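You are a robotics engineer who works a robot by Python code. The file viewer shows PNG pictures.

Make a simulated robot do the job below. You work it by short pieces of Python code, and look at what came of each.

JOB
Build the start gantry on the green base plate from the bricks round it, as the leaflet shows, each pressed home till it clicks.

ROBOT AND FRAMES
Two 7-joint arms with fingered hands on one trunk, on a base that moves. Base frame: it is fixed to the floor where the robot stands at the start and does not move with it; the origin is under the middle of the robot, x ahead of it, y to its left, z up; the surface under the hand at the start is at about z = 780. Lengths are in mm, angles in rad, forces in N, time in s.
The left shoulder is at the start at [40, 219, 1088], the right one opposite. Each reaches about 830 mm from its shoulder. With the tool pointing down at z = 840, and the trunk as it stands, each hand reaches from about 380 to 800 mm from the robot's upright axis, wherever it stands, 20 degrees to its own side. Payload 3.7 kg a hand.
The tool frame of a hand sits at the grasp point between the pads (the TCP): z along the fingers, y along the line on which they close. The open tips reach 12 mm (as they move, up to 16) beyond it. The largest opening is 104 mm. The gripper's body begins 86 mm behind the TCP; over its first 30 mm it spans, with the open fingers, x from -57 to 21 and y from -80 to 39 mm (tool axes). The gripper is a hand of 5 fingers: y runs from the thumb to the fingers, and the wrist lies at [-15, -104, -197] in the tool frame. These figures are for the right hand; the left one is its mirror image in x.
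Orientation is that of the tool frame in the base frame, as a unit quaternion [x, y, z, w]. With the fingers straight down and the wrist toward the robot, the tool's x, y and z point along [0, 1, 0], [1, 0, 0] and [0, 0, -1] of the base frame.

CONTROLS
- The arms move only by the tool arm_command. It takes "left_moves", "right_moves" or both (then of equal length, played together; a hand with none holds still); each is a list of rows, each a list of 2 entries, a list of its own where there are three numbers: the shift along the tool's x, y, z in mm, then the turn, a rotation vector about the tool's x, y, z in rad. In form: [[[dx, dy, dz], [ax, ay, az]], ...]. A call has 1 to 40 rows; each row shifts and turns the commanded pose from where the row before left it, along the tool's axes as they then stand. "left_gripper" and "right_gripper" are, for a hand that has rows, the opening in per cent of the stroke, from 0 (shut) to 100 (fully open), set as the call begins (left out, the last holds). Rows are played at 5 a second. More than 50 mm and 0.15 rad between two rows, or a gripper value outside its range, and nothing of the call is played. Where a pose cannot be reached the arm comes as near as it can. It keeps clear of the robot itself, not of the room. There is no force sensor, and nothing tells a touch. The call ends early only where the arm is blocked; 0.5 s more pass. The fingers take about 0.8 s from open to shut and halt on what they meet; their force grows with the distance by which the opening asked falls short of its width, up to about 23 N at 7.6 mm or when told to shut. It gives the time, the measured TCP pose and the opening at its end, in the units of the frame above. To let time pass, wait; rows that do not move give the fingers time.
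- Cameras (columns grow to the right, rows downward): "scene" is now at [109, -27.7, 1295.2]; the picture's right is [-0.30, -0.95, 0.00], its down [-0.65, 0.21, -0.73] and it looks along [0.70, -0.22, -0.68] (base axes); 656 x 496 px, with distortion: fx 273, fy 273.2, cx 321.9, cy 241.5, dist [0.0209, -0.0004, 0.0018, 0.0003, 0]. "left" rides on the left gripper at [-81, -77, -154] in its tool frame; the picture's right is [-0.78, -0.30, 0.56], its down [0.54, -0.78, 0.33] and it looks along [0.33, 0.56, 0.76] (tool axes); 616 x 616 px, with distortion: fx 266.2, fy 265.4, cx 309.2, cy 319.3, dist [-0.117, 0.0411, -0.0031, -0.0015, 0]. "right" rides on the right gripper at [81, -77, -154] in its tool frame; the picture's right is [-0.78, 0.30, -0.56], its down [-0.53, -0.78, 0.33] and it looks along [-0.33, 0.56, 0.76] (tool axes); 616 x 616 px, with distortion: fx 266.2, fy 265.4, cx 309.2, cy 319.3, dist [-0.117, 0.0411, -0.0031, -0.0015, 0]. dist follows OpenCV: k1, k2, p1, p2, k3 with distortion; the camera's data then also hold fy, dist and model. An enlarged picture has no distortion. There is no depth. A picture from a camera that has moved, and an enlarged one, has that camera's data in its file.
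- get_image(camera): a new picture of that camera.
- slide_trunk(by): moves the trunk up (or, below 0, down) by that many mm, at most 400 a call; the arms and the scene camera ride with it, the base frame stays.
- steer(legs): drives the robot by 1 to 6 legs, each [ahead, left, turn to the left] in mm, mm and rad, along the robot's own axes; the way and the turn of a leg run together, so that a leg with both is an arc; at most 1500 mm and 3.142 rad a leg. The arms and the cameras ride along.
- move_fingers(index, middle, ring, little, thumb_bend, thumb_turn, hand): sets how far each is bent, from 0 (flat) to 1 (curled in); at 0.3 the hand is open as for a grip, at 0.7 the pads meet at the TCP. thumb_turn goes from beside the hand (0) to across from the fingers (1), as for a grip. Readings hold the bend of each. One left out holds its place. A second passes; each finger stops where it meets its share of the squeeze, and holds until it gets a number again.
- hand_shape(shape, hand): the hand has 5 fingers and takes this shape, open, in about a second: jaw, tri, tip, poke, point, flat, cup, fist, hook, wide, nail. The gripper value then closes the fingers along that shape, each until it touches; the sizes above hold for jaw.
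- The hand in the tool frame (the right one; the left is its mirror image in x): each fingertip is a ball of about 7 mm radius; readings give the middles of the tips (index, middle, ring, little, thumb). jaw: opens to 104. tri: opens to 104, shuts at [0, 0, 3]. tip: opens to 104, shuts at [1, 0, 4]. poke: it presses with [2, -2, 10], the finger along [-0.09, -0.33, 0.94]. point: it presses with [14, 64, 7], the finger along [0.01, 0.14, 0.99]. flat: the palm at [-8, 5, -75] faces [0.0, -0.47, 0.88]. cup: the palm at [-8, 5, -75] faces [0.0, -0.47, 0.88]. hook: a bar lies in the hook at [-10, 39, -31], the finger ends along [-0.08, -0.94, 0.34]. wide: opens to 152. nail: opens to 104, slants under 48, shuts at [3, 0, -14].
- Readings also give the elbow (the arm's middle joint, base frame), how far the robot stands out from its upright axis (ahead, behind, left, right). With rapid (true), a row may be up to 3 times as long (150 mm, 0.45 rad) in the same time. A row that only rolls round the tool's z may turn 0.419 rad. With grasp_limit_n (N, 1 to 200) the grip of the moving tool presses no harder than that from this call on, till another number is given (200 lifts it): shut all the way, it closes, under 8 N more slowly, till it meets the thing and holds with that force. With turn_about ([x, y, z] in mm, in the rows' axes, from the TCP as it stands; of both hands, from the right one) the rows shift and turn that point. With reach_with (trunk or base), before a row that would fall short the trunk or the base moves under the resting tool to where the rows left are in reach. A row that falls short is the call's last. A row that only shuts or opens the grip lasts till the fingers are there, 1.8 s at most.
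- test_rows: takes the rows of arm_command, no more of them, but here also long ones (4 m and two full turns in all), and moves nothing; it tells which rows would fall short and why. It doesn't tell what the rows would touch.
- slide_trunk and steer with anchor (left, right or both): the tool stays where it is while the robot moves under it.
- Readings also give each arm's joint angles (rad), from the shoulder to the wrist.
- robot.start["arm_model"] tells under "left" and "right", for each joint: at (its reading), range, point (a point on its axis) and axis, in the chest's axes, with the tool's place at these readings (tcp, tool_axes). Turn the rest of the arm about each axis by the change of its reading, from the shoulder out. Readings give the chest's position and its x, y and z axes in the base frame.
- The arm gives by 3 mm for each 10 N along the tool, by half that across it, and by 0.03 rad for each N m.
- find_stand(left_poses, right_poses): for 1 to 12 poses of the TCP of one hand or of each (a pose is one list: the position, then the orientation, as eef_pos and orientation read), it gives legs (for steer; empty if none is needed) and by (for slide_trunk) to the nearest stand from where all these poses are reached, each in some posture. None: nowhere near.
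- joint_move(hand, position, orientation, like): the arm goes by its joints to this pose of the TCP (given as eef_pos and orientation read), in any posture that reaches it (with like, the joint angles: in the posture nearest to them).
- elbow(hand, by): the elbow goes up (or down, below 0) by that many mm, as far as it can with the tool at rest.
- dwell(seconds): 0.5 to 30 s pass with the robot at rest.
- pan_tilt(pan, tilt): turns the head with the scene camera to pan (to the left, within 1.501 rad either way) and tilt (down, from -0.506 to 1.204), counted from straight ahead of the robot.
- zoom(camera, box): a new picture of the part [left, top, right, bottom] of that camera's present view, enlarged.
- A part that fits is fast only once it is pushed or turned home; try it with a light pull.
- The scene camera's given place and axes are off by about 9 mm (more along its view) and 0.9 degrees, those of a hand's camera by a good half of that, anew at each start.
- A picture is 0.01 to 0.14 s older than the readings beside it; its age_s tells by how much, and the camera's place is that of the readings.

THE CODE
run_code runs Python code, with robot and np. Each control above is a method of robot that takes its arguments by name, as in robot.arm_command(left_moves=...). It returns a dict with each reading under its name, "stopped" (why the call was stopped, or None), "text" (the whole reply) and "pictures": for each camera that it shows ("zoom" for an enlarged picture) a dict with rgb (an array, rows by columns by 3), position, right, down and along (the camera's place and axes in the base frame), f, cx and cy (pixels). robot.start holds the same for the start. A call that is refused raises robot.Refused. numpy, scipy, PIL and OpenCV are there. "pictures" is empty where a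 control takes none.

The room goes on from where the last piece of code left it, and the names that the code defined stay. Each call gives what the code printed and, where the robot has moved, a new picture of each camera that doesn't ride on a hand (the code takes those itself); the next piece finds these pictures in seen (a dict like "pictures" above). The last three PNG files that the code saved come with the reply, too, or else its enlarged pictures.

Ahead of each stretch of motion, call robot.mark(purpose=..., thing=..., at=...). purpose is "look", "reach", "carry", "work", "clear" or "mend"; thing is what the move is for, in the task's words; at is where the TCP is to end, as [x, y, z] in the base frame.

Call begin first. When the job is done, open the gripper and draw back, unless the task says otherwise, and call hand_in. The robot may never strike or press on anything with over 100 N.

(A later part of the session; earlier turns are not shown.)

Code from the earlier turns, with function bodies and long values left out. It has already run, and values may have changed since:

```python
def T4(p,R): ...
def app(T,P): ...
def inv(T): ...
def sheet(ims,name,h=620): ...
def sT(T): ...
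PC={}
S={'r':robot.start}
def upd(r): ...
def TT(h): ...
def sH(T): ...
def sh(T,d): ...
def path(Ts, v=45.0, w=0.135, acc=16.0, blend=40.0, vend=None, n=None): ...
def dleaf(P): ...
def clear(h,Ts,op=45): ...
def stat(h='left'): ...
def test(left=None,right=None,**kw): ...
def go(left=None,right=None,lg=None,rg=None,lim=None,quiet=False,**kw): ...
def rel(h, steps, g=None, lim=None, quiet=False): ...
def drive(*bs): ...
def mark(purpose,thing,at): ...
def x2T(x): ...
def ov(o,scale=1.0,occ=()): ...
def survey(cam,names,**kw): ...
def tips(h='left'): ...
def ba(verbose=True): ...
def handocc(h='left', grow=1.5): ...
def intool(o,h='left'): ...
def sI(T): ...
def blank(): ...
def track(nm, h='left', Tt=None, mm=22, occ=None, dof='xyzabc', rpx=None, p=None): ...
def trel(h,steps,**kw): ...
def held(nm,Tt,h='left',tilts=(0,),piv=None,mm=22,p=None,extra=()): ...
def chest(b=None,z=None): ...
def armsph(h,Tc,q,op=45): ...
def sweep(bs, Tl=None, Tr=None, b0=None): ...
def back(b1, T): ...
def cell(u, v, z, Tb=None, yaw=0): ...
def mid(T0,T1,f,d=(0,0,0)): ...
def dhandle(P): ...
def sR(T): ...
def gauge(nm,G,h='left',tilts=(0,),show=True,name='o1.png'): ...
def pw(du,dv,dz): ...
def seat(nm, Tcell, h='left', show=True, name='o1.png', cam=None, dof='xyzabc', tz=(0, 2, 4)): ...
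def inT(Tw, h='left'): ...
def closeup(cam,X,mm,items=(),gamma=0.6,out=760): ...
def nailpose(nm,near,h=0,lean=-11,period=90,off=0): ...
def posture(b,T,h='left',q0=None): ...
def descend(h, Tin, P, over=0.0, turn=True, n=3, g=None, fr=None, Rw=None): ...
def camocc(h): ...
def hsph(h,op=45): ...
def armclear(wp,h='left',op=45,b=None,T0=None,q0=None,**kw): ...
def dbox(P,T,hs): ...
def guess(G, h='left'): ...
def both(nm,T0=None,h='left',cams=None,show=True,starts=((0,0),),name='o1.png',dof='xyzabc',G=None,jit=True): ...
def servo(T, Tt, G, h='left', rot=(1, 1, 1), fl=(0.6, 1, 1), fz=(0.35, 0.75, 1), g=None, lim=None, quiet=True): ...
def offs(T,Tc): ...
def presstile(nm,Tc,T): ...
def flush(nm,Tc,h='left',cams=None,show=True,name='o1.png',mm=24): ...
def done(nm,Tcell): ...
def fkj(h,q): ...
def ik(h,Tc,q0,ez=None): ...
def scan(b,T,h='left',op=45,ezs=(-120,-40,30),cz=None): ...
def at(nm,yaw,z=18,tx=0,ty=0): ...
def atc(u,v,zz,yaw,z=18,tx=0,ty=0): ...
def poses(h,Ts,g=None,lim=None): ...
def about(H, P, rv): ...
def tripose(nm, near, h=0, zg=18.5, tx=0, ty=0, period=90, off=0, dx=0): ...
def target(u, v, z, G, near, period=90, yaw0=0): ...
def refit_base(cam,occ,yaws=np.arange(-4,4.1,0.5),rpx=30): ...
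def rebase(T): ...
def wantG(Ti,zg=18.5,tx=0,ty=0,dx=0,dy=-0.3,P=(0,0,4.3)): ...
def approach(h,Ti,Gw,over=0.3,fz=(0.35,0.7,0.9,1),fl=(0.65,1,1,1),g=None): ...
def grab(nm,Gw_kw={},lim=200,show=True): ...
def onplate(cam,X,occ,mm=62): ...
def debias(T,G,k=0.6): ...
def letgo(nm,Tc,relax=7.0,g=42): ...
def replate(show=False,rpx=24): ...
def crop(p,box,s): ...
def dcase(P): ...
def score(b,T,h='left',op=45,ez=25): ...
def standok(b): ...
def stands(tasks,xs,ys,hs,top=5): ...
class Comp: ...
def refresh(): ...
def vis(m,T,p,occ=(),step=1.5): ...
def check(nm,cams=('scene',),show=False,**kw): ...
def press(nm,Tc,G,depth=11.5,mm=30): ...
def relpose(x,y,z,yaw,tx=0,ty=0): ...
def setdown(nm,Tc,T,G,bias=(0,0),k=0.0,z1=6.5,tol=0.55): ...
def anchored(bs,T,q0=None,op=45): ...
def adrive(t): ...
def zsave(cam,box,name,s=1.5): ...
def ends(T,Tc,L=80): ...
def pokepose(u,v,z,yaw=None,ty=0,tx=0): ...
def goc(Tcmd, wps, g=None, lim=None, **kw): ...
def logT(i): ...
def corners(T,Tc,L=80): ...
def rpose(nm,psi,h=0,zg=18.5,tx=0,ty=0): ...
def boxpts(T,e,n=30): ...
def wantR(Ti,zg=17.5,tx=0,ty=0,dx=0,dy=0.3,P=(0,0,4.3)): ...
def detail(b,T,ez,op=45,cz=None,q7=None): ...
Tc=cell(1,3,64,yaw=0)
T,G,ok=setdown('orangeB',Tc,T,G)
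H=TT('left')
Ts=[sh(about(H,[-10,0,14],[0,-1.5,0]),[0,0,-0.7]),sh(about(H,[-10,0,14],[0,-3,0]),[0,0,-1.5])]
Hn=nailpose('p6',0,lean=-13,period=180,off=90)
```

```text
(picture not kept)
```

```python
SL=(105,-50,-16); route=[(10,-400,-3),SL]
H0=TT('left'); Hc=relpose(520,270,1105,12,0,-8); print(sH(Hc)); wp=[sh(H0,[-1,-9,45]),mid(H0,Hc,0.5,(-15,-25,10)),Hc]
print([round(float((dleaf(app(T_,hsph('left')[:,:3]))-hsph('left')[:,3]).min())) for T_ in path([H0]+wp,blend=20)])
q=armclear(wp); sweep(route,Tl=Hc); Hb=back(SL,Hc); print(sH(Hb)); armclear([sh(Hn,[-5,45,140]),sh(Hn,[0,0,13])],b=SL,T0=Hb,q0=q)
mark('clear','orange slope',Hc); go(left=wp,lg=45,blend=20)
d,a=check('orangeB',show=True,mm=40); replate()
```

```text
[447.6 -571.2 1105.0] yaw 12.5 zdir(1.7 -7.8)
[10, 19, 39, 68, 87, 95, 103, 108]
{'hand leaf': (10, 0, 18)} ik err 0.0 end elbow [ 151.82 -375.89 1154.02] q [ 1.88  0.96 -1.29  1.71  1.36 -1.6   0.97]
{'left leaf': (50, (26, -310)), 'left wall': (171, (105, -49)), 'left handle': (139, (105, -49)), 'right leaf': (126, (99, -64)), 'legs': (42, (105, -49))}
[679.3 66.2 1105.0] yaw -4.0 zdir(-0.6 -8.0)
{'hand leaf': (82, 6, 0), 'arm leaf': (102, 8, 6), 'hand case': (31, 9, 0), 'arm case': (104, 9, 6)} ik err 0.0 end elbow [ 498.65  245.78 1023.23] q [ 1.32  0.64 -1.5   1.25  0.92 -0.9   1.19]
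t 583.6 left [448.0 -570.9 1106.4] yaw 12.1 zdir(1.6 -7.7) w 46.5 q [1.894, 0.969, -1.279, 1.712, 1.377, -1.618, 0.96] elb [153.9, -373.5, 1149.9] base [-70.2, -845.4, 0.008] chest z 1083.4
orangeB u 16.00 v 48.00 z 64.06 yaw 0.01 tilt(-0.42 0.42) q 0.94 [0.88] | 
   orangeB: height 0.06 tilt -0.42 -0.42 | height only -0.15 (q 0.94)
plate [475.08 -635.10 780.39] yaw 86.56 tilt(0.00 0.00) 0.87 was [475.03 -635.17 780.39] yaw 86.62 tilt(0.00 0.00)
at 584 s; pictures: scene, o1.png
```

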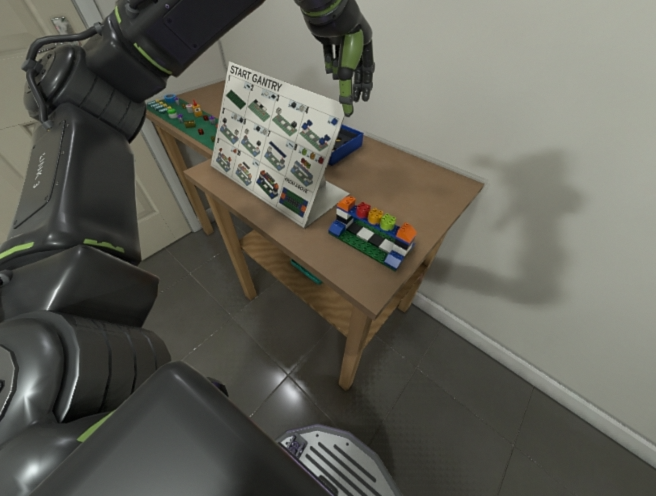

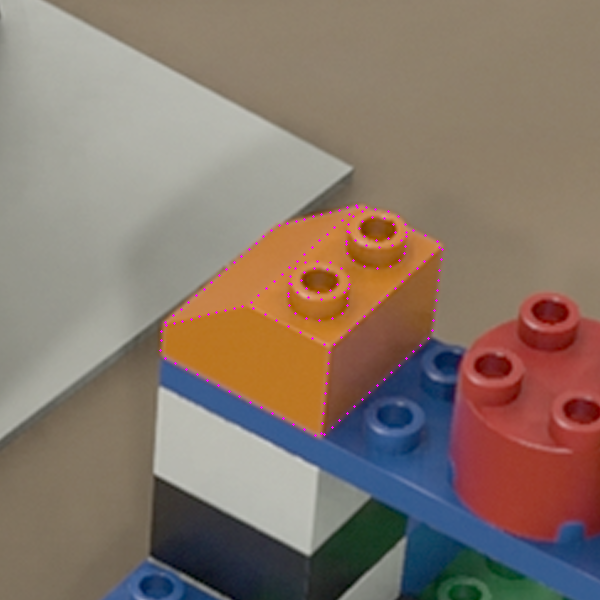

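```python
mark('reach','black plate',Hn)
sweep(route); drive(*route); upd(robot.hand_shape(shape='nail',hand='left')); stat()
ims=survey('scene',['p6'],occ=[handocc(),camocc('left')])+survey('left',['p6'],occ=[handocc()]); ba(False); refresh(); print(sT(PC['p6'][1]))
Hn=nailpose('p6',0,lean=-13,period=180,off=90); wp=[sh(Hn,[-5,45,140]),sh(Hn,[0,2,14])]; armclear(wp+[Hn]); test(left=wp+[Hn]); sheet(ims,'o2.png',300)
```

```text
{'left leaf': (51, (29, -295)), 'left wall': (172, (105, -49)), 'left handle': (140, (105, -49)), 'right leaf': (126, (99, -64)), 'legs': (42, (105, -49))}
base [106.9, -62.8, -0.281] t 588.8 out [579.0, 389.0, 543.0, 586.0]
t 589.7 left [680.0 58.0 1106.0] yaw -4.4 zdir(-0.6 -7.7) w 100.0 q [1.894, 0.97, -1.279, 1.714, 1.375, -1.618, 0.958] elb [458.7, 328.8, 1149.8] base [107.0, -62.8, -0.281] chest z 1083.3
p6 scene [801.60 -22.51 779.24] yaw 91.10 tilt(-0.26 -0.08) 0.89
p6 left [800.00 -24.23 781.15] yaw 91.08 tilt(-0.33 0.02) 0.81
[800.41 -22.36 780.44] yaw 91.02 tilt(0.00 0.00)
{'hand leaf': (81, 7, 0), 'arm leaf': (103, 8, 6), 'hand case': (30, 10, 0), 'arm case': (104, 10, 6)} ik err 0.0 end elbow [ 496.88  242.93 1015.56] q [ 1.3   0.68 -1.51  1.27  0.92 -0.88  1.19]
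left 11 rows leaflet 81 (row 7, part 0) wall 141
every row is in reach
left fingertips at the last pose, as now bent (base frame): [[857.0, -23.0, 773.0], [797.0, -5.0, 818.0], [794.0, 13.0, 825.0], [793.0, 26.0, 828.0], [743.0, -25.0, 774.0]]
at 590 s; pictures: scene, o2.png
```

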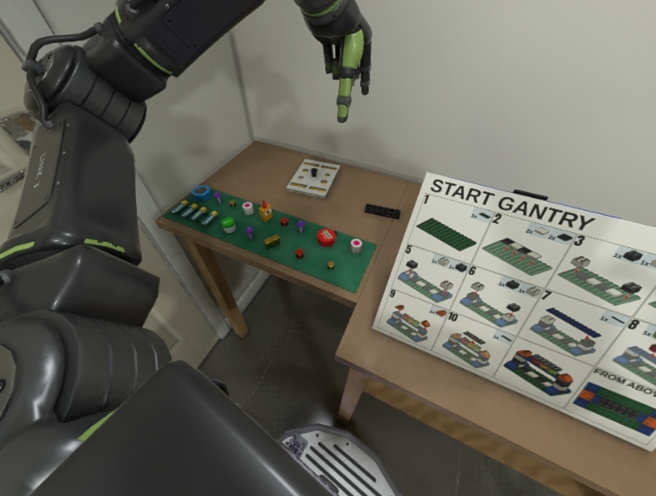

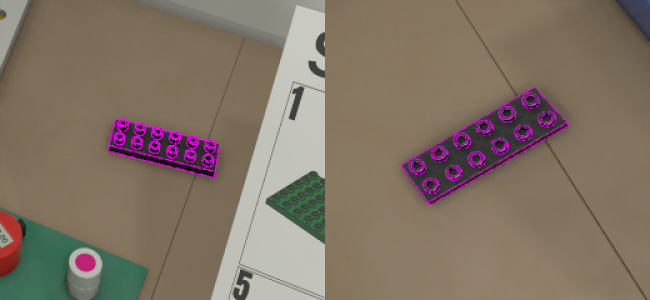

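```python
go(left=wp,lg=40,vend=8,blend=50)
o=track('p6'); Ti=intool(o); t=tips(); print(sI(Ti),o['q'],'tips in part',app(inv(Ti),t[[0,4]]),t[[0,4]].ravel()); sheet([ov(o,1.0)],'o1.png',520)
```

```text
t 593.1 left [802.4 -21.1 789.8] yaw 0.9 zdir(0.1 -12.9) w 41.6 q [1.319, 0.702, -1.487, 1.318, 0.929, -0.927, 1.18] elb [498.9, 255.5, 1019.2] base [107.0, -62.8, -0.281] chest z 1080.5
in tool [1.77 -0.39 9.66] yaw -0.11 tilt(-12.79 -0.07) 0.8083303938600097 tips in part [[  2.28 -28.13  23.49]
 [  3.1   27.67  24.43]] [ -1.2  27.7 -13.8  -0.7 -28.1 -14.8]
at 593 s; pictures: scene, o1.png
```

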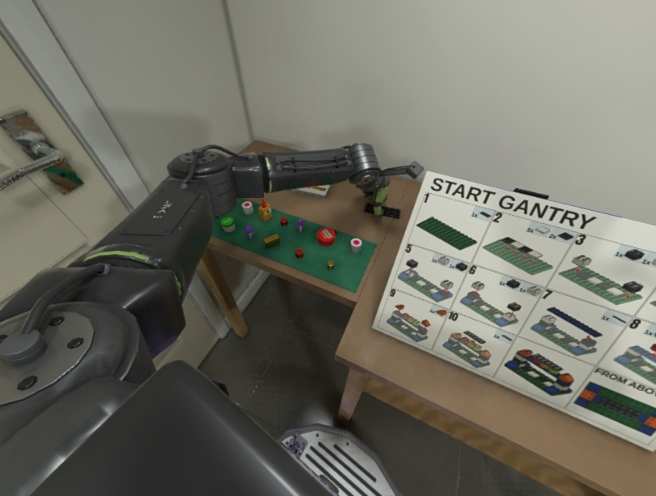

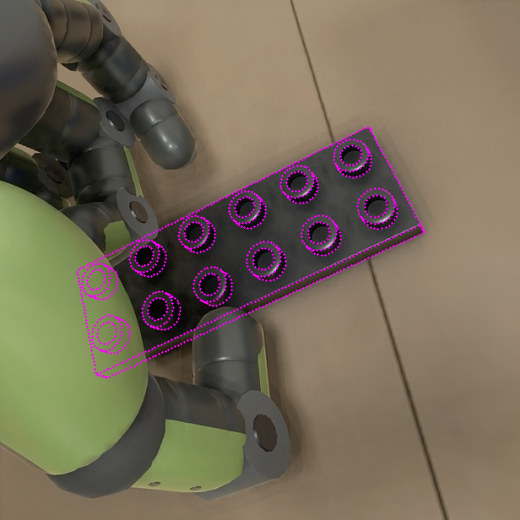

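```python
nrm=Ti[:3,2]; P=np.array([-1.8,-0.8,-14.3])-7.4*nrm
descend('left',Ti,P)
o=held('p6',T4(P,Ti[:3,:3])); Ti2=intool(o); t=tips(); hs=app(inv(Ti2),t[[0,4]]); print(sI(Ti2),o['q'],hs)
dz=-max(0,min(2,hs[:,2].mean()-8.0)); print(dz)
rel('left',[[0,0,dz]]+[[0,0,0]]*5,g=0,lim=5)
o=held('p6',Ti2); G=intool(o); t=tips(); print(sI(G),o['q'],app(inv(G),t[[0,4]]),t[[0,4]].ravel()); sheet([ov(o,1.0)],'o1.png',520)
```

```text
t 594.2 left [802.1 -23.6 773.5] yaw 1.0 zdir(0.0 -13.0) w 41.6 q [1.292, 0.682, -1.489, 1.286, 0.908, -0.899, 1.187] elb [503.4, 245.8, 1013.3] base [107.0, -62.8, -0.281] chest z 1080.5
in tool [0.29 -1.64 -6.37] yaw -0.11 tilt(-12.83 -0.18) 0.8452707043565473 [[  0.16 -29.36   7.48]
 [  0.97  26.43   8.52]]
-0.002837942830165474
t 596.4 left [803.6 -22.9 775.2] yaw 1.0 zdir(0.0 -13.0) w 25.9 q [1.292, 0.682, -1.487, 1.286, 0.908, -0.899, 1.185] elb [503.4, 245.8, 1013.3] base [107.0, -62.8, -0.281] chest z 1080.5
in tool [0.26 -0.96 -6.08] yaw 0.31 tilt(-12.82 -0.23) 0.784909497603856 [[ -0.42 -20.79   7.25]
 [ -0.13  21.     9.65]] [ -1.9  19.8 -13.1  -1.9 -22.  -15.4]
at 596 s; pictures: scene, o1.png
```

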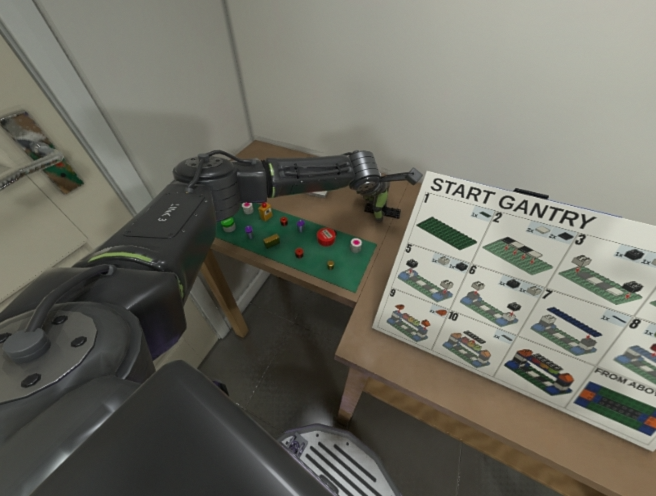

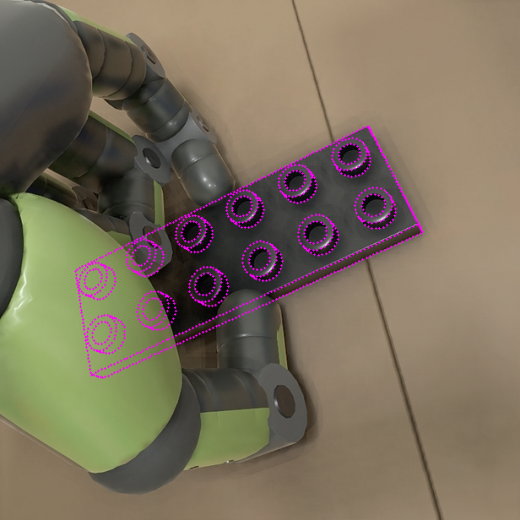

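```python
Tc=target(6,3,83.2,G,-4,period=180)
mark('carry','black plate',Tc@inv(G))
rel('left',[[0,0,4],[0,0,7],[0,1,8],[0,1,6]],lim=5)
o=held('p6',G,tilts=(0,-3,3,-6,6),piv=[-2,-1,-10]); G=intool(o); t=tips(); print(sI(G),o['q'],app(inv(G),t[[0,4]]),t[[0,4]].ravel())
sheet([ov(o,1.0)],'o1.png',520)
H0=TT('left'); S3=(0,-820,0); route=[(15,-400,-4),S3]
Hc=relpose(480,230,1110,0,0,-15); print(sH(Hc)); wp=[sh(H0,[0,25,90]),mid(H0,Hc,0.55,(25,45,80)),Hc]; kw=dict(v=36,acc=10,blend=50); q=armclear(wp,op=30,**kw); sweep(route,Tl=Hc)
Hp=sh(Tc,pw(0,0,22))@inv(G); print(sH(Hp)); armclear([sh(Hp,[0,0,60]),Hp],b=S3,T0=back(S3,Hc),q0=q,op=30)
E=np.array([[48,16,0],[48,-16,0],[-48,16,0],[-48,-16,0]]); print([round(float(min(dleaf(app(T_@G,E)).min(),dcase(app(T_@G,E)).min()))) for T_ in path([H0]+wp,**kw)])
```

```text
t 597.9 left [801.7 -20.7 798.3] yaw 0.9 zdir(0.1 -12.9) w 25.6 q [1.328, 0.703, -1.485, 1.321, 0.935, -0.934, 1.178] elb [499.1, 254.3, 1023.3] base [107.0, -62.8, -0.281] chest z 1084.4
in tool [0.37 -1.05 -5.89] yaw 0.05 tilt(-15.04 -0.62) 0.7780437274469042 [[ -0.28 -20.93   7.32]
 [  0.37  20.46   8.  ]] [ -1.9  19.8 -13.1  -1.3 -21.6 -13.5]
[632.0 25.1 1110.0] yaw -16.1 zdir(-4.1 -14.2)
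{'hand leaf': (83, 2, 0), 'arm leaf': (103, 0, 6), 'hand case': (39, 0, 0), 'arm case': (110, 0, 6)} ik err 0.0 end elbow [ 441.65  341.43 1141.62] q [ 1.85  1.03 -1.21  1.83  1.54 -1.51  0.92]
{'left leaf': (55, (55, -214)), 'left wall': (167, (107, -62)), 'left handle': (130, (107, -62)), 'right leaf': (124, (107, -62)), 'legs': (39, (107, -62))}
[475.9 -637.1 886.4] yaw -3.3 zdir(-1.5 -15.0)
{'hand leaf': (62, 5, 18)} ik err 0.0 end elbow [ 202.79 -329.55 1063.15] q [ 1.42  1.09 -1.43  2.09  1.09 -1.06  1.14]
[69, 74, 86, 108, 113, 116, 120, 124, 124, 110, 96, 93, 94, 94]
at 598 s; pictures: scene, o1.png
```

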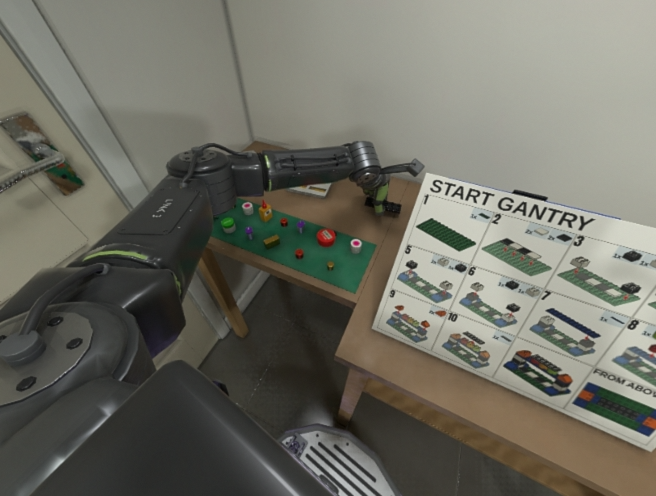

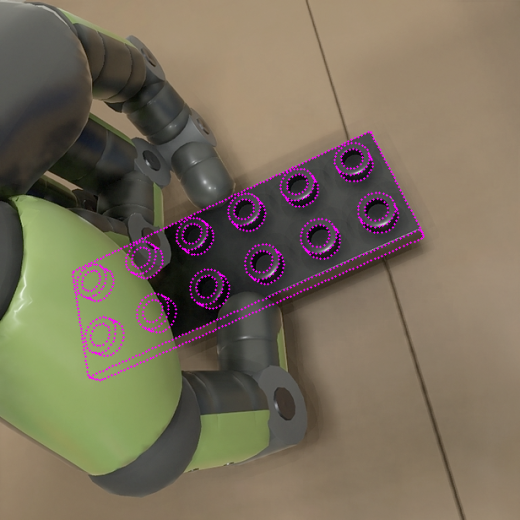

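```python
go(left=wp,lim=5,**kw)
o=held('p6',G,tilts=(0,-3,3,-6,-10),piv=[-2,-1,-10]); G=intool(o); t=tips(); print(sI(G),o['q'],app(inv(G),t[[0,4]])); assert o['q']>0.55 and app(inv(G),t[[0,4]])[:,2].max()<12
drive(*route); replate()
o=held('p6',G,tilts=(0,-3,3,-6,-10),piv=[-2,-1,-10]); G=intool(o); t=tips(); print(sI(G),o['q'],app(inv(G),t[[0,4]])); sheet([ov(o,1.0)],'o1.png',420)
Tc=target(6,3,83.2,G,-4,period=180); Hp=sh(Tc,pw(0,1.5,20))@inv(G); print(sH(Hp)); wp=[sh(Hp,[-3,-5,70]),Hp]; armclear(wp,op=30)
```

```text
t 601.1 left [630.9 24.8 1110.3] yaw -15.8 zdir(-4.1 -14.5) w 25.5 q [1.869, 1.03, -1.211, 1.841, 1.552, -1.513, 0.941] elb [442.9, 344.2, 1142.0] base [107.0, -62.8, -0.281] chest z 1082.3
in tool [0.55 -1.02 -5.77] yaw -0.02 tilt(-18.37 -0.25) 0.7066890596693385 [[  0.03 -20.85   7.64]
 [  0.74  20.55   8.01]]
base [2.0, -817.9, -0.007] t 605.9 out [540.0, 390.0, 556.0, 584.0]
plate [475.08 -633.79 780.39] yaw 86.63 tilt(0.00 0.00) 0.85 was [475.03 -635.17 780.39] yaw 86.62 tilt(0.00 0.00)
in tool [0.64 -0.94 -5.61] yaw -0.09 tilt(-18.58 -0.86) 0.7500896974597131 [[ -0.   -20.86   7.6 ]
 [  0.76  20.54   8.41]]
[477.2 -637.7 884.9] yaw -3.5 zdir(-1.9 -18.5)
{'hand leaf': (58, 6, 18)} ik err 0.0 end elbow [ 198.72 -323.32 1060.25] q [ 1.41  1.12 -1.43  2.09  1.13 -1.    1.13]
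at 606 s; pictures: scene, o1.png
```

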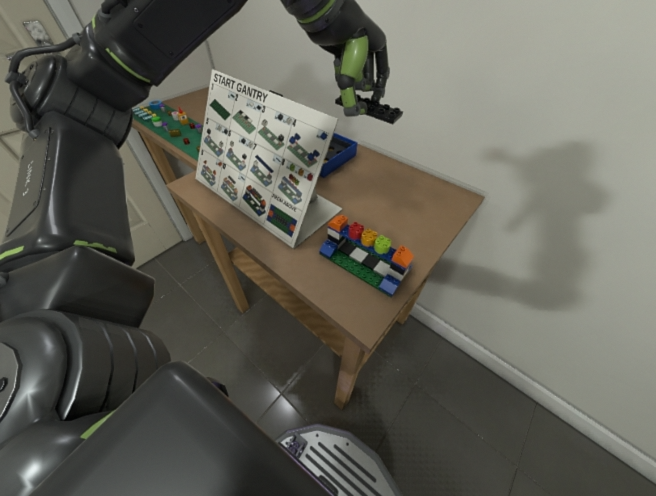

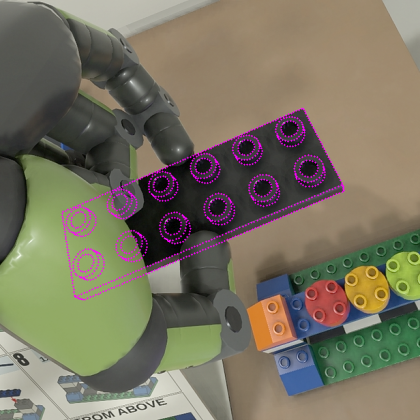

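```python
go(left=wp,lim=5,v=36,acc=10,vend=7,blend=40)
o=held('p6',G,tilts=(0,-3,3,-6),piv=[-2,-1,-10]); G=intool(o); print(sI(G),o['q'])
T,R,G,ps=both('p6',G=G); print(offs(T,Tc),S['q'],ends(T,Tc,40))
```

```text
t 608.4 left [476.9 -640.1 884.9] yaw -3.6 zdir(-1.8 -18.3) w 25.5 q [1.4, 1.119, -1.41, 2.093, 1.133, -1.009, 1.126] elb [197.8, -329.6, 1059.0] base [2.0, -818.0, -0.007] chest z 1081.2
in tool [0.88 -0.86 -5.36] yaw -0.06 tilt(-20.66 -0.89) 0.7556292244308188
p6 u 99.66 v 48.51 z 103.18 yaw -0.08 tilt(-2.11 0.12) q 0.80 [0.71, 0.82] | in tool [0.75 -0.93 -5.43] yaw -0.03 tilt(-20.51 -0.80)
(array([-3.66, -0.51, 19.98]), array([-0.12, -2.11, -0.08])) 0.800794879359892 [[-3.68 -0.57 21.46]
 [-3.63 -0.46 18.51]]
at 608 s; pictures: scene, o1.png
```

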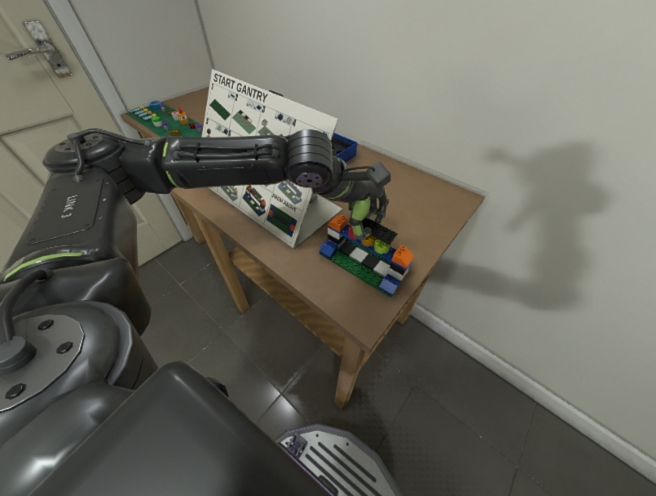

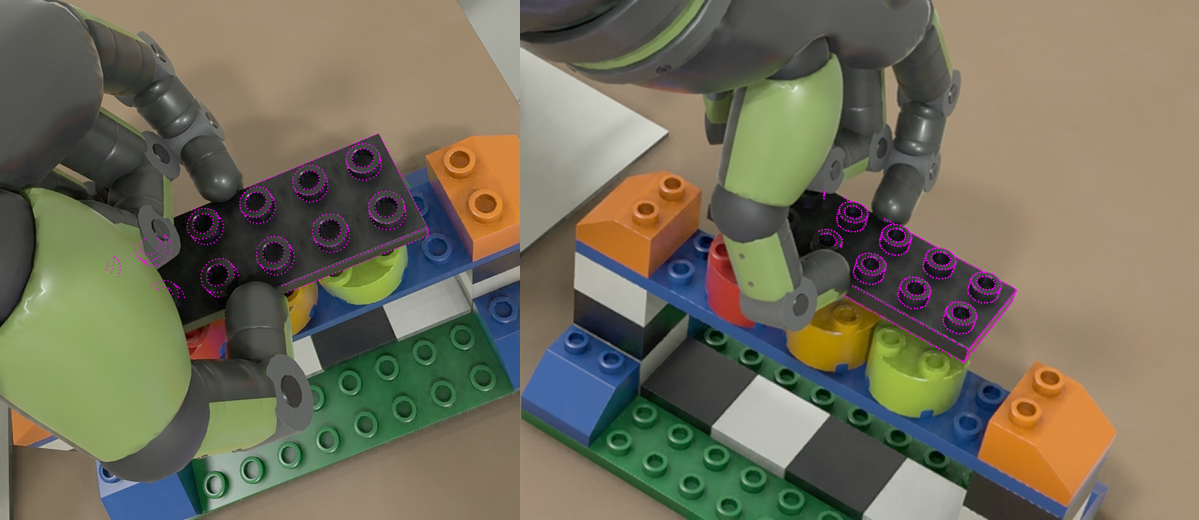

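```python
servo(T,sh(Tc,pw(0,0,7.5)),G,fl=(0.5,0.9,1,1),fz=(0.25,0.6,0.88,1),lim=5)
T,R,G,ps=both('p6',G=G); d,a=offs(T,Tc); print(d,a,S['q'],ends(T,Tc,40))
if np.abs(d[:2]).max()<1.6 and d[2]>5.2 and S['q']>0.6:
    servo(T,sh(Tc,pw(0,0,2.7)),G,rot=(0.5,1,0.8),fl=(0.85,1,1,1),fz=(0.1,0.4,0.75,1),lim=5)
    T,R,G,ps=both('p6',G=G); print(offs(T,Tc),S['q'],ends(T,Tc,40)); print(app(inv(G),tips()[[0,4]])); stat()
```

```text
p6 u 96.20 v 48.36 z 90.86 yaw -0.09 tilt(-0.02 -0.09) q 0.78 [0.74, 0.82] | in tool [0.50 -1.26 -5.97] yaw 0.09 tilt(-20.40 -0.63)
[-0.2  -0.36  7.66] [ 0.09 -0.02 -0.09] 0.7810557746862612 [[-0.2  -0.43  7.68]
 [-0.2  -0.3   7.65]]
p6 u 96.19 v 47.95 z 86.94 yaw 0.05 tilt(0.01 0.46) q 0.80 [0.74, 0.83] | in tool [0.72 -1.00 -5.40] yaw -0.15 tilt(-20.49 -1.15)
(array([-0.19,  0.05,  3.74]), array([-0.46,  0.01,  0.05])) 0.8020226971072202 [[-0.19  0.09  3.73]
 [-0.19  0.02  3.75]]
[[  0.25 -20.96   7.71]
 [  0.38  20.89  10.57]]
t 610.4 left [477.2 -637.4 869.4] yaw -3.4 zdir(-1.9 -20.4) w 25.5 q [1.349, 1.141, -1.417, 2.08, 1.121, -0.93, 1.115] elb [190.8, -322.1, 1052.7] base [2.0, -818.0, -0.007] chest z 1081.3
at 610 s; pictures: scene, o1.png
```

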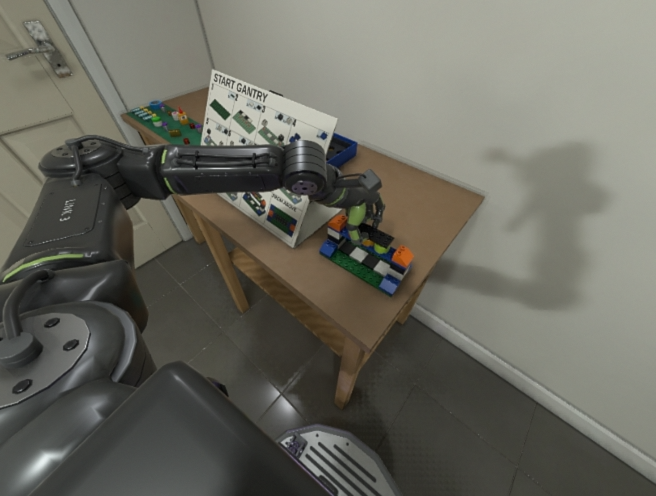

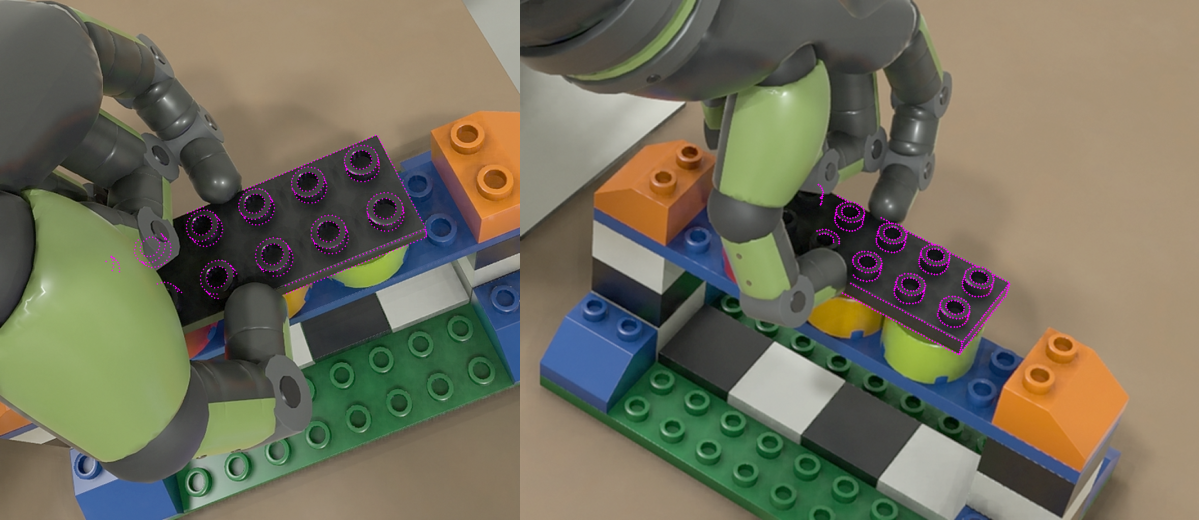

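```python
dW=(TT('left')@G)[:3,3]-T[:3,3]; print(dW)
HR=pokepose(8.03,3-4.5/16,83.2+30,ty=-8)
mark('work','black plate',sh(HR,[0,0,-13]))
rel('left',[[0,0,0],[0,0,0.8],[0,0,7],[0,0,10]],g=37)
T,R,_,ps=both('p6',T,show=False); print(ends(T,Tc,40)); assert np.abs(offs(T,Tc)[0][:2]).max()<0.8
go(left=[sh(mid(TT('left'),HR,0.5),[0,0,2]),HR],lg=0,lim=200,v=16,acc=8,vend=6)
T,R,Gt,ps=both('p6',T); print(ends(T,Tc,40)); t=tips(); print('tips in plate',app(inv(Gt),t[[0,4]]),t[[0,4]].ravel())
```

```text
[1.46 0.61 0.47]
t 612.3 left [478.1 -635.4 885.4] yaw -3.4 zdir(-1.9 -20.2) w 40.2 q [1.377, 1.147, -1.395, 2.086, 1.162, -0.965, 1.1] elb [187.9, -320.9, 1054.8] base [2.0, -818.0, -0.007] chest z 1081.2
p6 u 96.19 v 47.80 z 87.08 yaw 0.12 tilt(-0.05 0.20) q 0.81 [0.74, 0.83] | in tool [5.57 -0.51 9.65] yaw -0.20 tilt(-20.42 -0.82)
[[-0.19  0.28  3.92]
 [-0.19  0.12  3.85]]
t 613.6 left [470.6 -666.8 884.8] yaw -3.4 zdir(-0.5 -8.2) w 12.7 q [1.433, 0.962, -1.436, 2.145, 0.969, -1.251, 1.246] elb [239.8, -354.1, 1062.7] base [2.0, -818.0, -0.007] chest z 1086.8
p6 u 96.20 v 47.60 z 87.27 yaw 0.03 tilt(0.16 -0.02) q 0.75 [0.75, 0.84] | in tool [33.29 3.16 6.13] yaw 0.14 tilt(-8.08 0.09)
[[-0.2   0.42  3.96]
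 [-0.19  0.38  4.18]]
tips in plate [[-32.63  -7.78  24.59]
 [-31.99  19.22  25.97]] [ -2.5  10.9 -13.6  -2.  -16.1 -15.1]
at 614 s; pictures: scene, o1.png
```

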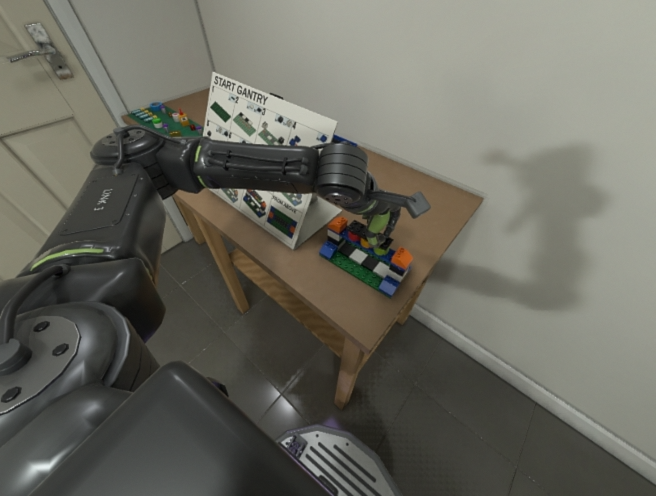

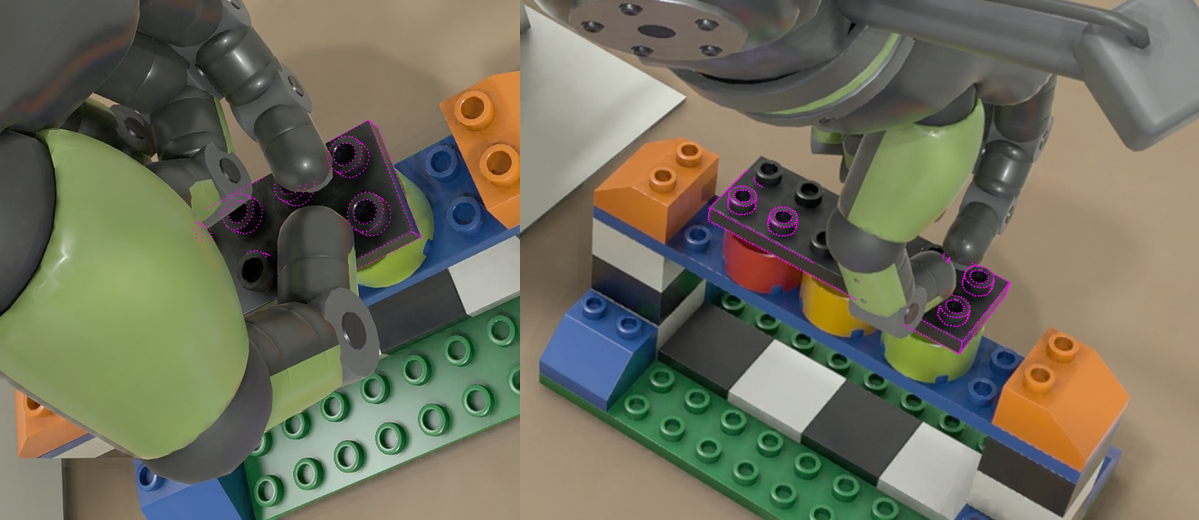

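```python
H1=TT('left'); st=[[0,0,0],[0,0,0],[0,0,-3],[0,0,-4.5],[0,0,-4],[0,0,-4],[0,0,-4],[0,0,-3.5],[0,0,-2.5],[0,0,0]]
rel('left',st,g=0,lim=200); Tcmd=sh(H1,np.sum(np.array(st,float),0)); print('went down',H1[2,3]-TT('left')[2,3])
T,R,Gt,ps=both('p6',sh(Tc,[0,0,2]),starts=((0,0),(0,2.4),(0,-2.4),(-1.8,0),(1.8,0))); print(offs(T,Tc),ends(T,Tc,40),corners(T,Tc,48)); t=tips(); print('tips in plate',app(inv(Gt),t[[0,4]]),t[[0,4]].ravel())
```

```text
t 616.4 left [470.9 -667.0 871.4] yaw -3.2 zdir(0.5 -8.5) w 0.2 q [1.391, 0.963, -1.445, 2.142, 0.909, -1.218, 1.262] elb [238.6, -353.8, 1056.1] base [1.9, -817.9, -0.007] chest z 1086.0
went down 13.399999999999977
p6 u 96.03 v 47.86 z 87.07 yaw 0.16 tilt(-4.34 2.79) q 0.68 [0.78, 0.84] | in tool [32.30 3.19 -7.54] yaw 0.11 tilt(-12.84 -1.79)
(array([-0.03,  0.14,  3.87]), array([-2.8 , -4.35,  0.06])) [[-0.15  0.26  6.9 ]
 [ 0.08  0.03  0.84]] {'L front': np.float64(6.73), 'L back': np.float64(8.29), 'R front': np.float64(-0.54), 'R back': np.float64(1.02)}
tips in plate [[-33.54  -0.27  15.68]
 [-31.83   8.84  15.87]] [ -3.9   2.9 -15.3  -2.2  -6.2 -15.6]
at 616 s; pictures: scene, o1.png
```

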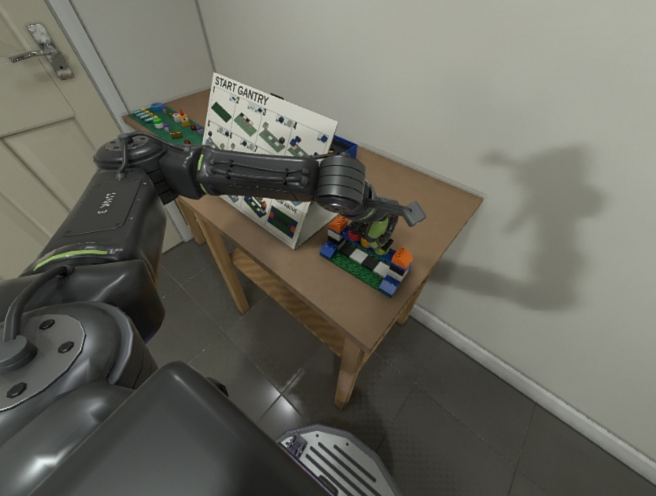

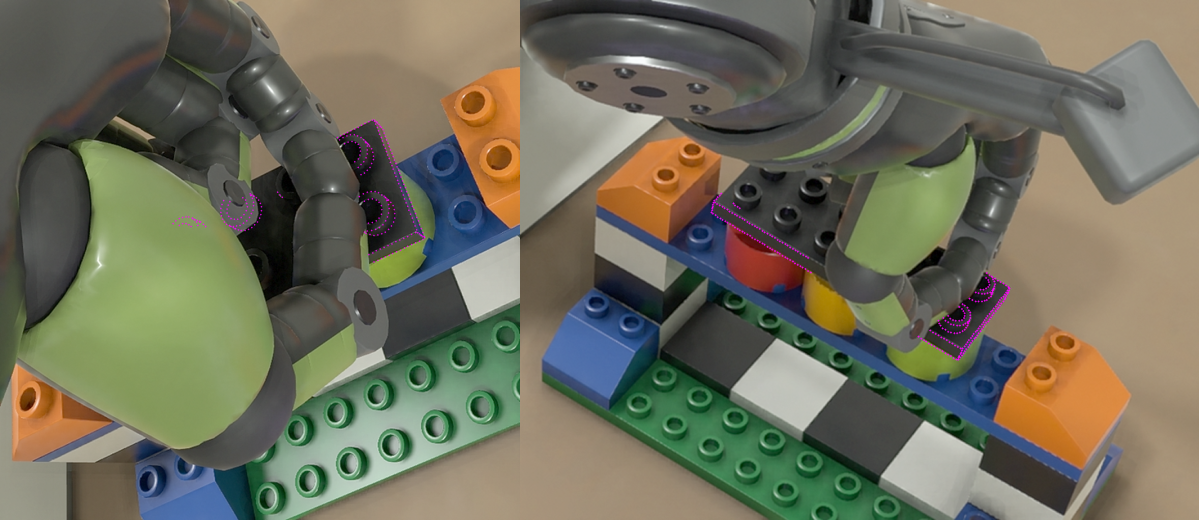

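```python
HM=pokepose(5.0,3-1.8/16,83.2+31,ty=-5); wp=[sh(Tcmd,[0,0,30]),sh(mid(HR,HM,0.8),[0,0,4]),HM]
mark('work','black plate',sh(HM,[0,0,-15]))
goc(Tcmd,wp,g=0,v=22,acc=11,vend=6,blend=10)
T,R,Gt,ps=both('p6',T,starts=((0,0),(0,2),(0,-2))); print(offs(T,Tc),ends(T,Tc,40),corners(T,Tc,48)); t=tips(); print('tips in plate',app(inv(Gt),t[[0,4]]),t[[0,4]].ravel())
```

```text
t 618.1 left [479.0 -616.2 885.4] yaw -3.2 zdir(-0.4 -5.3) w 0.2 q [1.471, 1.07, -1.471, 2.115, 1.016, -1.201, 1.114] elb [213.5, -333.0, 1071.3] base [2.0, -818.0, -0.007] chest z 1085.5
p6 u 96.21 v 47.81 z 87.08 yaw 0.03 tilt(-4.07 2.88) q 0.82 [0.76, 0.84] | in tool [-16.69 -0.81 12.33] yaw 0.25 tilt(-9.32 -2.92)
(array([-0.21,  0.19,  3.88]), array([-2.88, -4.07, -0.08])) [[-0.31  0.21  6.72]
 [-0.11  0.17  1.04]] {'L front': np.float64(6.49), 'L back': np.float64(8.09), 'R front': np.float64(-0.33), 'R back': np.float64(1.27)}
tips in plate [[17.08 -5.33 23.32]
 [19.12  5.78 25.48]] [ -3.7   3.4 -13.7  -1.9  -7.8 -15.6]
at 618 s; pictures: scene, o1.png
```

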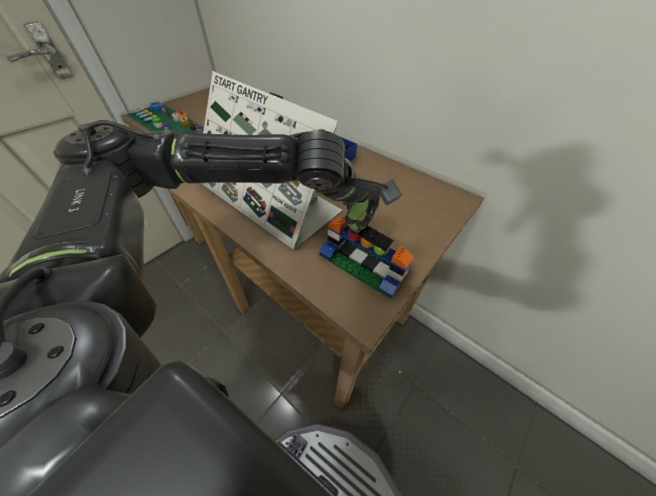

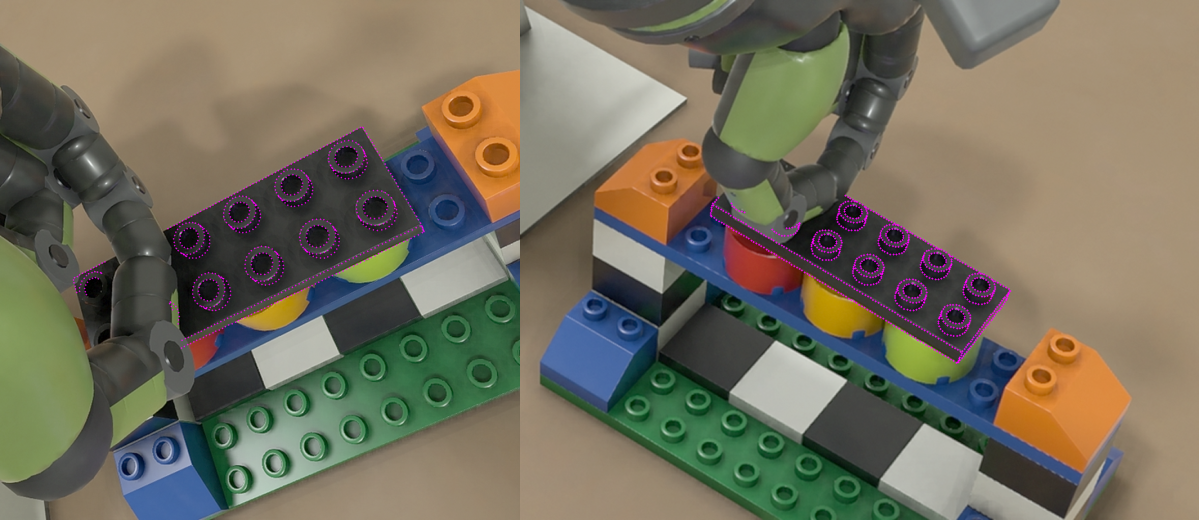

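```python
H1=TT('left'); st=[pw(0.8,-1.6,-3.5),pw(0.4,-0.9,-4),[0,0,-3.5],[0,0,-3.5],[0,0,-3.5],[0,0,-3.5],[0,0,-3],[0,0,-2.5],[0,0,0]]
rel('left',st,g=0,lim=200); Tcmd=sh(H1,np.sum(np.array(st,float),0)); print('went down',H1[2,3]-TT('left')[2,3])
T,R,Gt,ps=both('p6',sh(Tc,[0,0,0.5]),starts=((0,0),(1.5,2.4),(1.5,-2.4),(1.8,0),(3.4,4),(3.4,-4))); print(offs(T,Tc),ends(T,Tc,40),corners(T,Tc,48)); t=tips(); print('tips in plate',app(inv(Gt),t[[0,4]]),t[[0,4]].ravel())
```

```text
t 620.0 left [475.6 -616.5 872.6] yaw -3.0 zdir(0.7 -5.5) w 0.2 q [1.429, 1.075, -1.478, 2.124, 0.958, -1.171, 1.138] elb [211.1, -334.2, 1066.3] base [1.9, -817.9, -0.007] chest z 1085.9
went down 12.799999999999955
p6 u 96.25 v 47.78 z 84.82 yaw 0.09 tilt(-0.01 4.69) q 0.79 [0.77, 0.84] | in tool [-17.39 1.40 1.87] yaw 0.27 tilt(-5.42 -3.66)
(array([-0.25,  0.22,  1.62]), array([-4.69, -0.  ,  0.09])) [[-0.25  0.28  1.62]
 [-0.25  0.16  1.63]] {'L front': np.float64(0.31), 'L back': np.float64(2.93), 'R front': np.float64(0.32), 'R back': np.float64(2.93)}
tips in plate [[13.95 -2.53 15.48]
 [15.28  8.07 15.93]] [ -5.    3.  -15.   -3.6  -7.6 -14.9]
at 620 s; pictures: scene, o1.png
```

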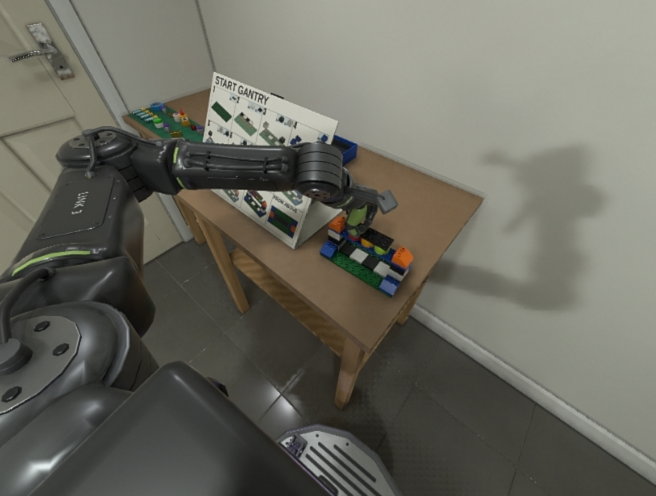

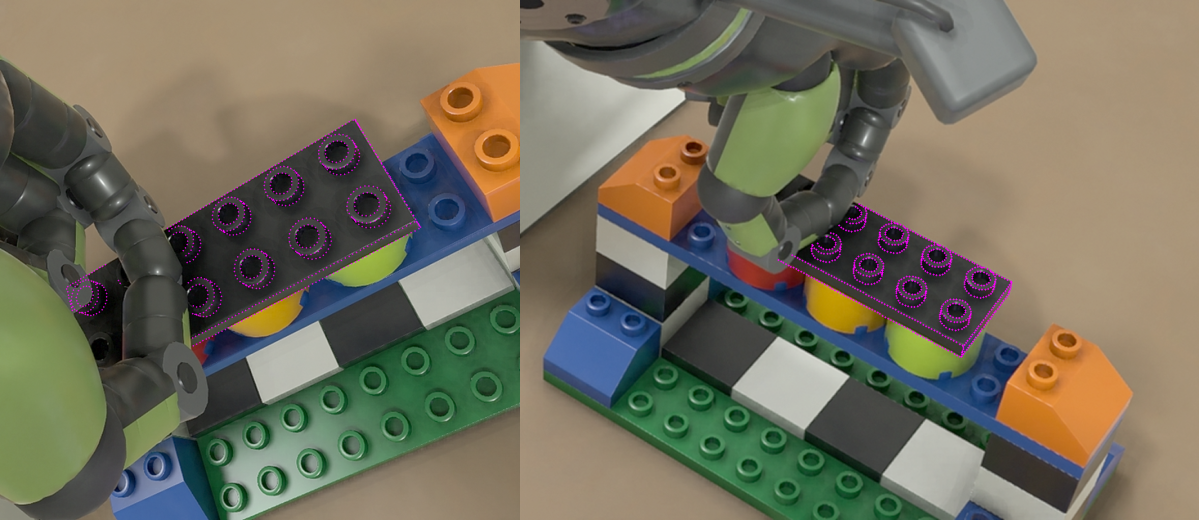

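```python
st=[pw(0,0,11),pw(1.5,0.5,11),pw(9.5,3.5,0.5),pw(3.6,1.5,-3),[0,0,-4.5],[0,0,-4],[0,0,-4],[0,0,-3.5],[0,0,-3],[0,0,-2.5],[0,0,0]]
print(np.sum(np.array(st,float),0))
rel('left',st,g=0,lim=200); Tcmd=sh(Tcmd,np.sum(np.array(st,float),0)); print('overshoot',TT('left')[2,3]-Tcmd[2,3])
T,R,Gt,ps=both('p6',sh(Tc,[0,0,0.3]),starts=((0,0),(1.5,2.),(1.5,-2.),(1.5,0))); print(offs(T,Tc),ends(T,Tc,40),corners(T,Tc,48)); t=tips(); print('tips in plate',app(inv(Gt),t[[0,4]]),t[[0,4]].ravel())
```

```text
[  4.63 -14.9   -2.  ]
t 622.3 left [483.5 -633.2 871.6] yaw -3.0 zdir(1.0 -5.7) w 0.2 q [1.415, 1.023, -1.466, 2.108, 0.932, -1.189, 1.168] elb [223.9, -340.2, 1058.7] base [2.0, -817.9, -0.007] chest z 1085.9
overshoot 15.200000000000045
p6 u 96.10 v 47.82 z 83.64 yaw 0.01 tilt(0.01 -1.10) q 0.78 [0.76, 0.85] | in tool [-2.43 -5.50 0.85] yaw 0.37 tilt(-5.80 2.53)
(array([-0.1 ,  0.18,  0.44]), array([1.1 , 0.01, 0.01])) [[-0.1   0.18  0.43]
 [-0.1   0.18  0.45]] {'L front': np.float64(0.74), 'L back': np.float64(0.13), 'R front': np.float64(0.75), 'R back': np.float64(0.14)}
tips in plate [[-0.9  -7.8  16.38]
 [ 0.42  2.79 15.67]] [ -5.    3.  -15.   -3.6  -7.6 -14.9]
at 622 s; pictures: scene, o1.png
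```

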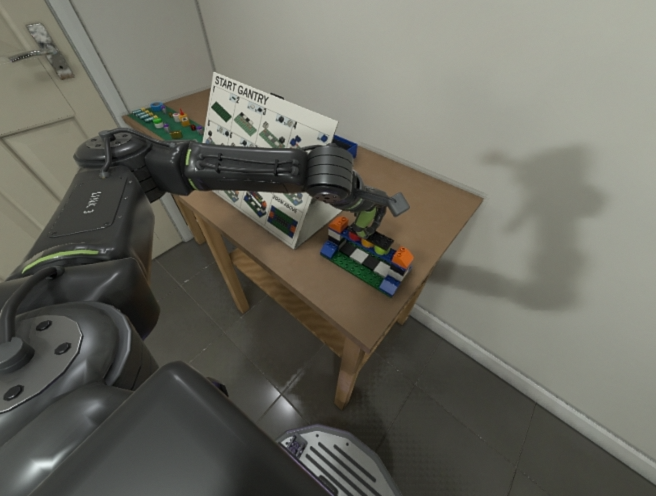

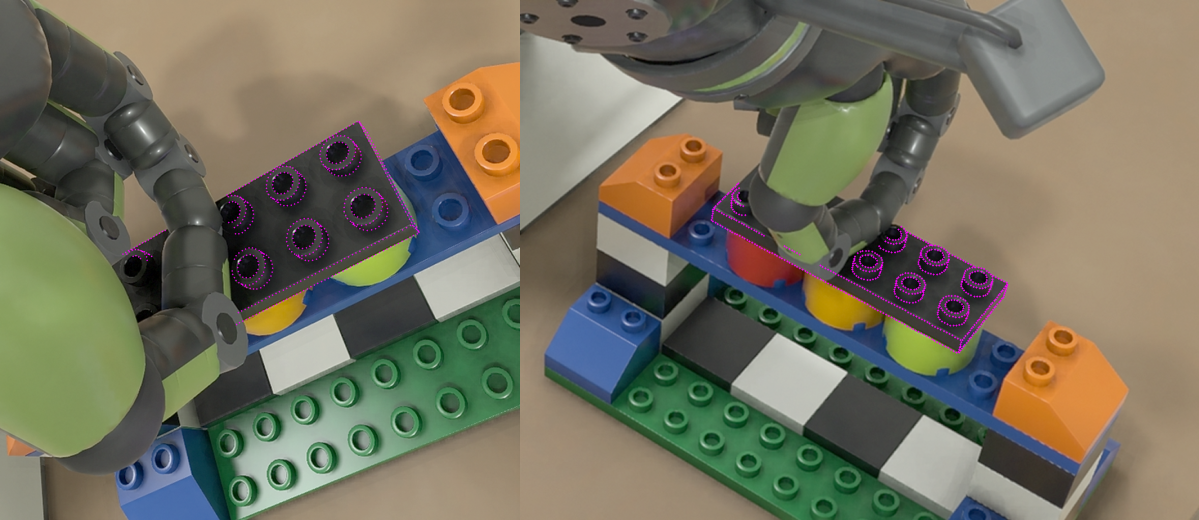

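```python
H=TT('left'); Ts=[sh(about(H,[-5,3,-15],[-1.5,0,0]),[0,0,-1.2]),sh(about(H,[-5,3,-15],[-3,0,0]),[0,0,-2.6])]; Ts.append(Ts[-1])
poses('left',Ts,g=0,lim=200); stat(); Tcmd=Tcmd@inv(H)@Ts[-1]; print('overshoot',TT('left')[2,3]-Tcmd[2,3])
T,R,Gt,ps=both('p6',sh(Tc,[0,0,0.1])); print(offs(T,Tc),ends(T,Tc,40),corners(T,Tc,48)); t=tips(); print('tips in plate',app(inv(Gt),t[[0,4]]),t[[0,4]].ravel())
```

```text
t 623.0 left [483.6 -633.2 871.3] yaw -3.1 zdir(4.0 -5.8) w 0.2 q [1.395, 1.04, -1.468, 2.143, 0.853, -1.171, 1.206] elb [216.2, -342.8, 1058.2] base [2.0, -818.0, -0.007] chest z 1086.0
overshoot 17.636357947522242
p6 u 96.08 v 47.78 z 83.49 yaw 0.08 tilt(-0.16 -0.28) q 0.79 [0.78, 0.84] | in tool [-2.46 -5.74 0.26] yaw 0.40 tilt(-5.80 4.61)
(array([-0.08,  0.22,  0.29]), array([ 0.28, -0.16,  0.08])) [[-0.08  0.28  0.4 ]
 [-0.08  0.17  0.18]] {'L front': np.float64(0.5), 'L back': np.float64(0.35), 'R front': np.float64(0.23), 'R back': np.float64(0.08)}
tips in plate [[-0.93 -7.47 16.09]
 [ 1.06  2.12 16.72]] [ -5.    3.  -15.   -3.1  -6.5 -16.6]
at 623 s; pictures: scene, o1.png
```

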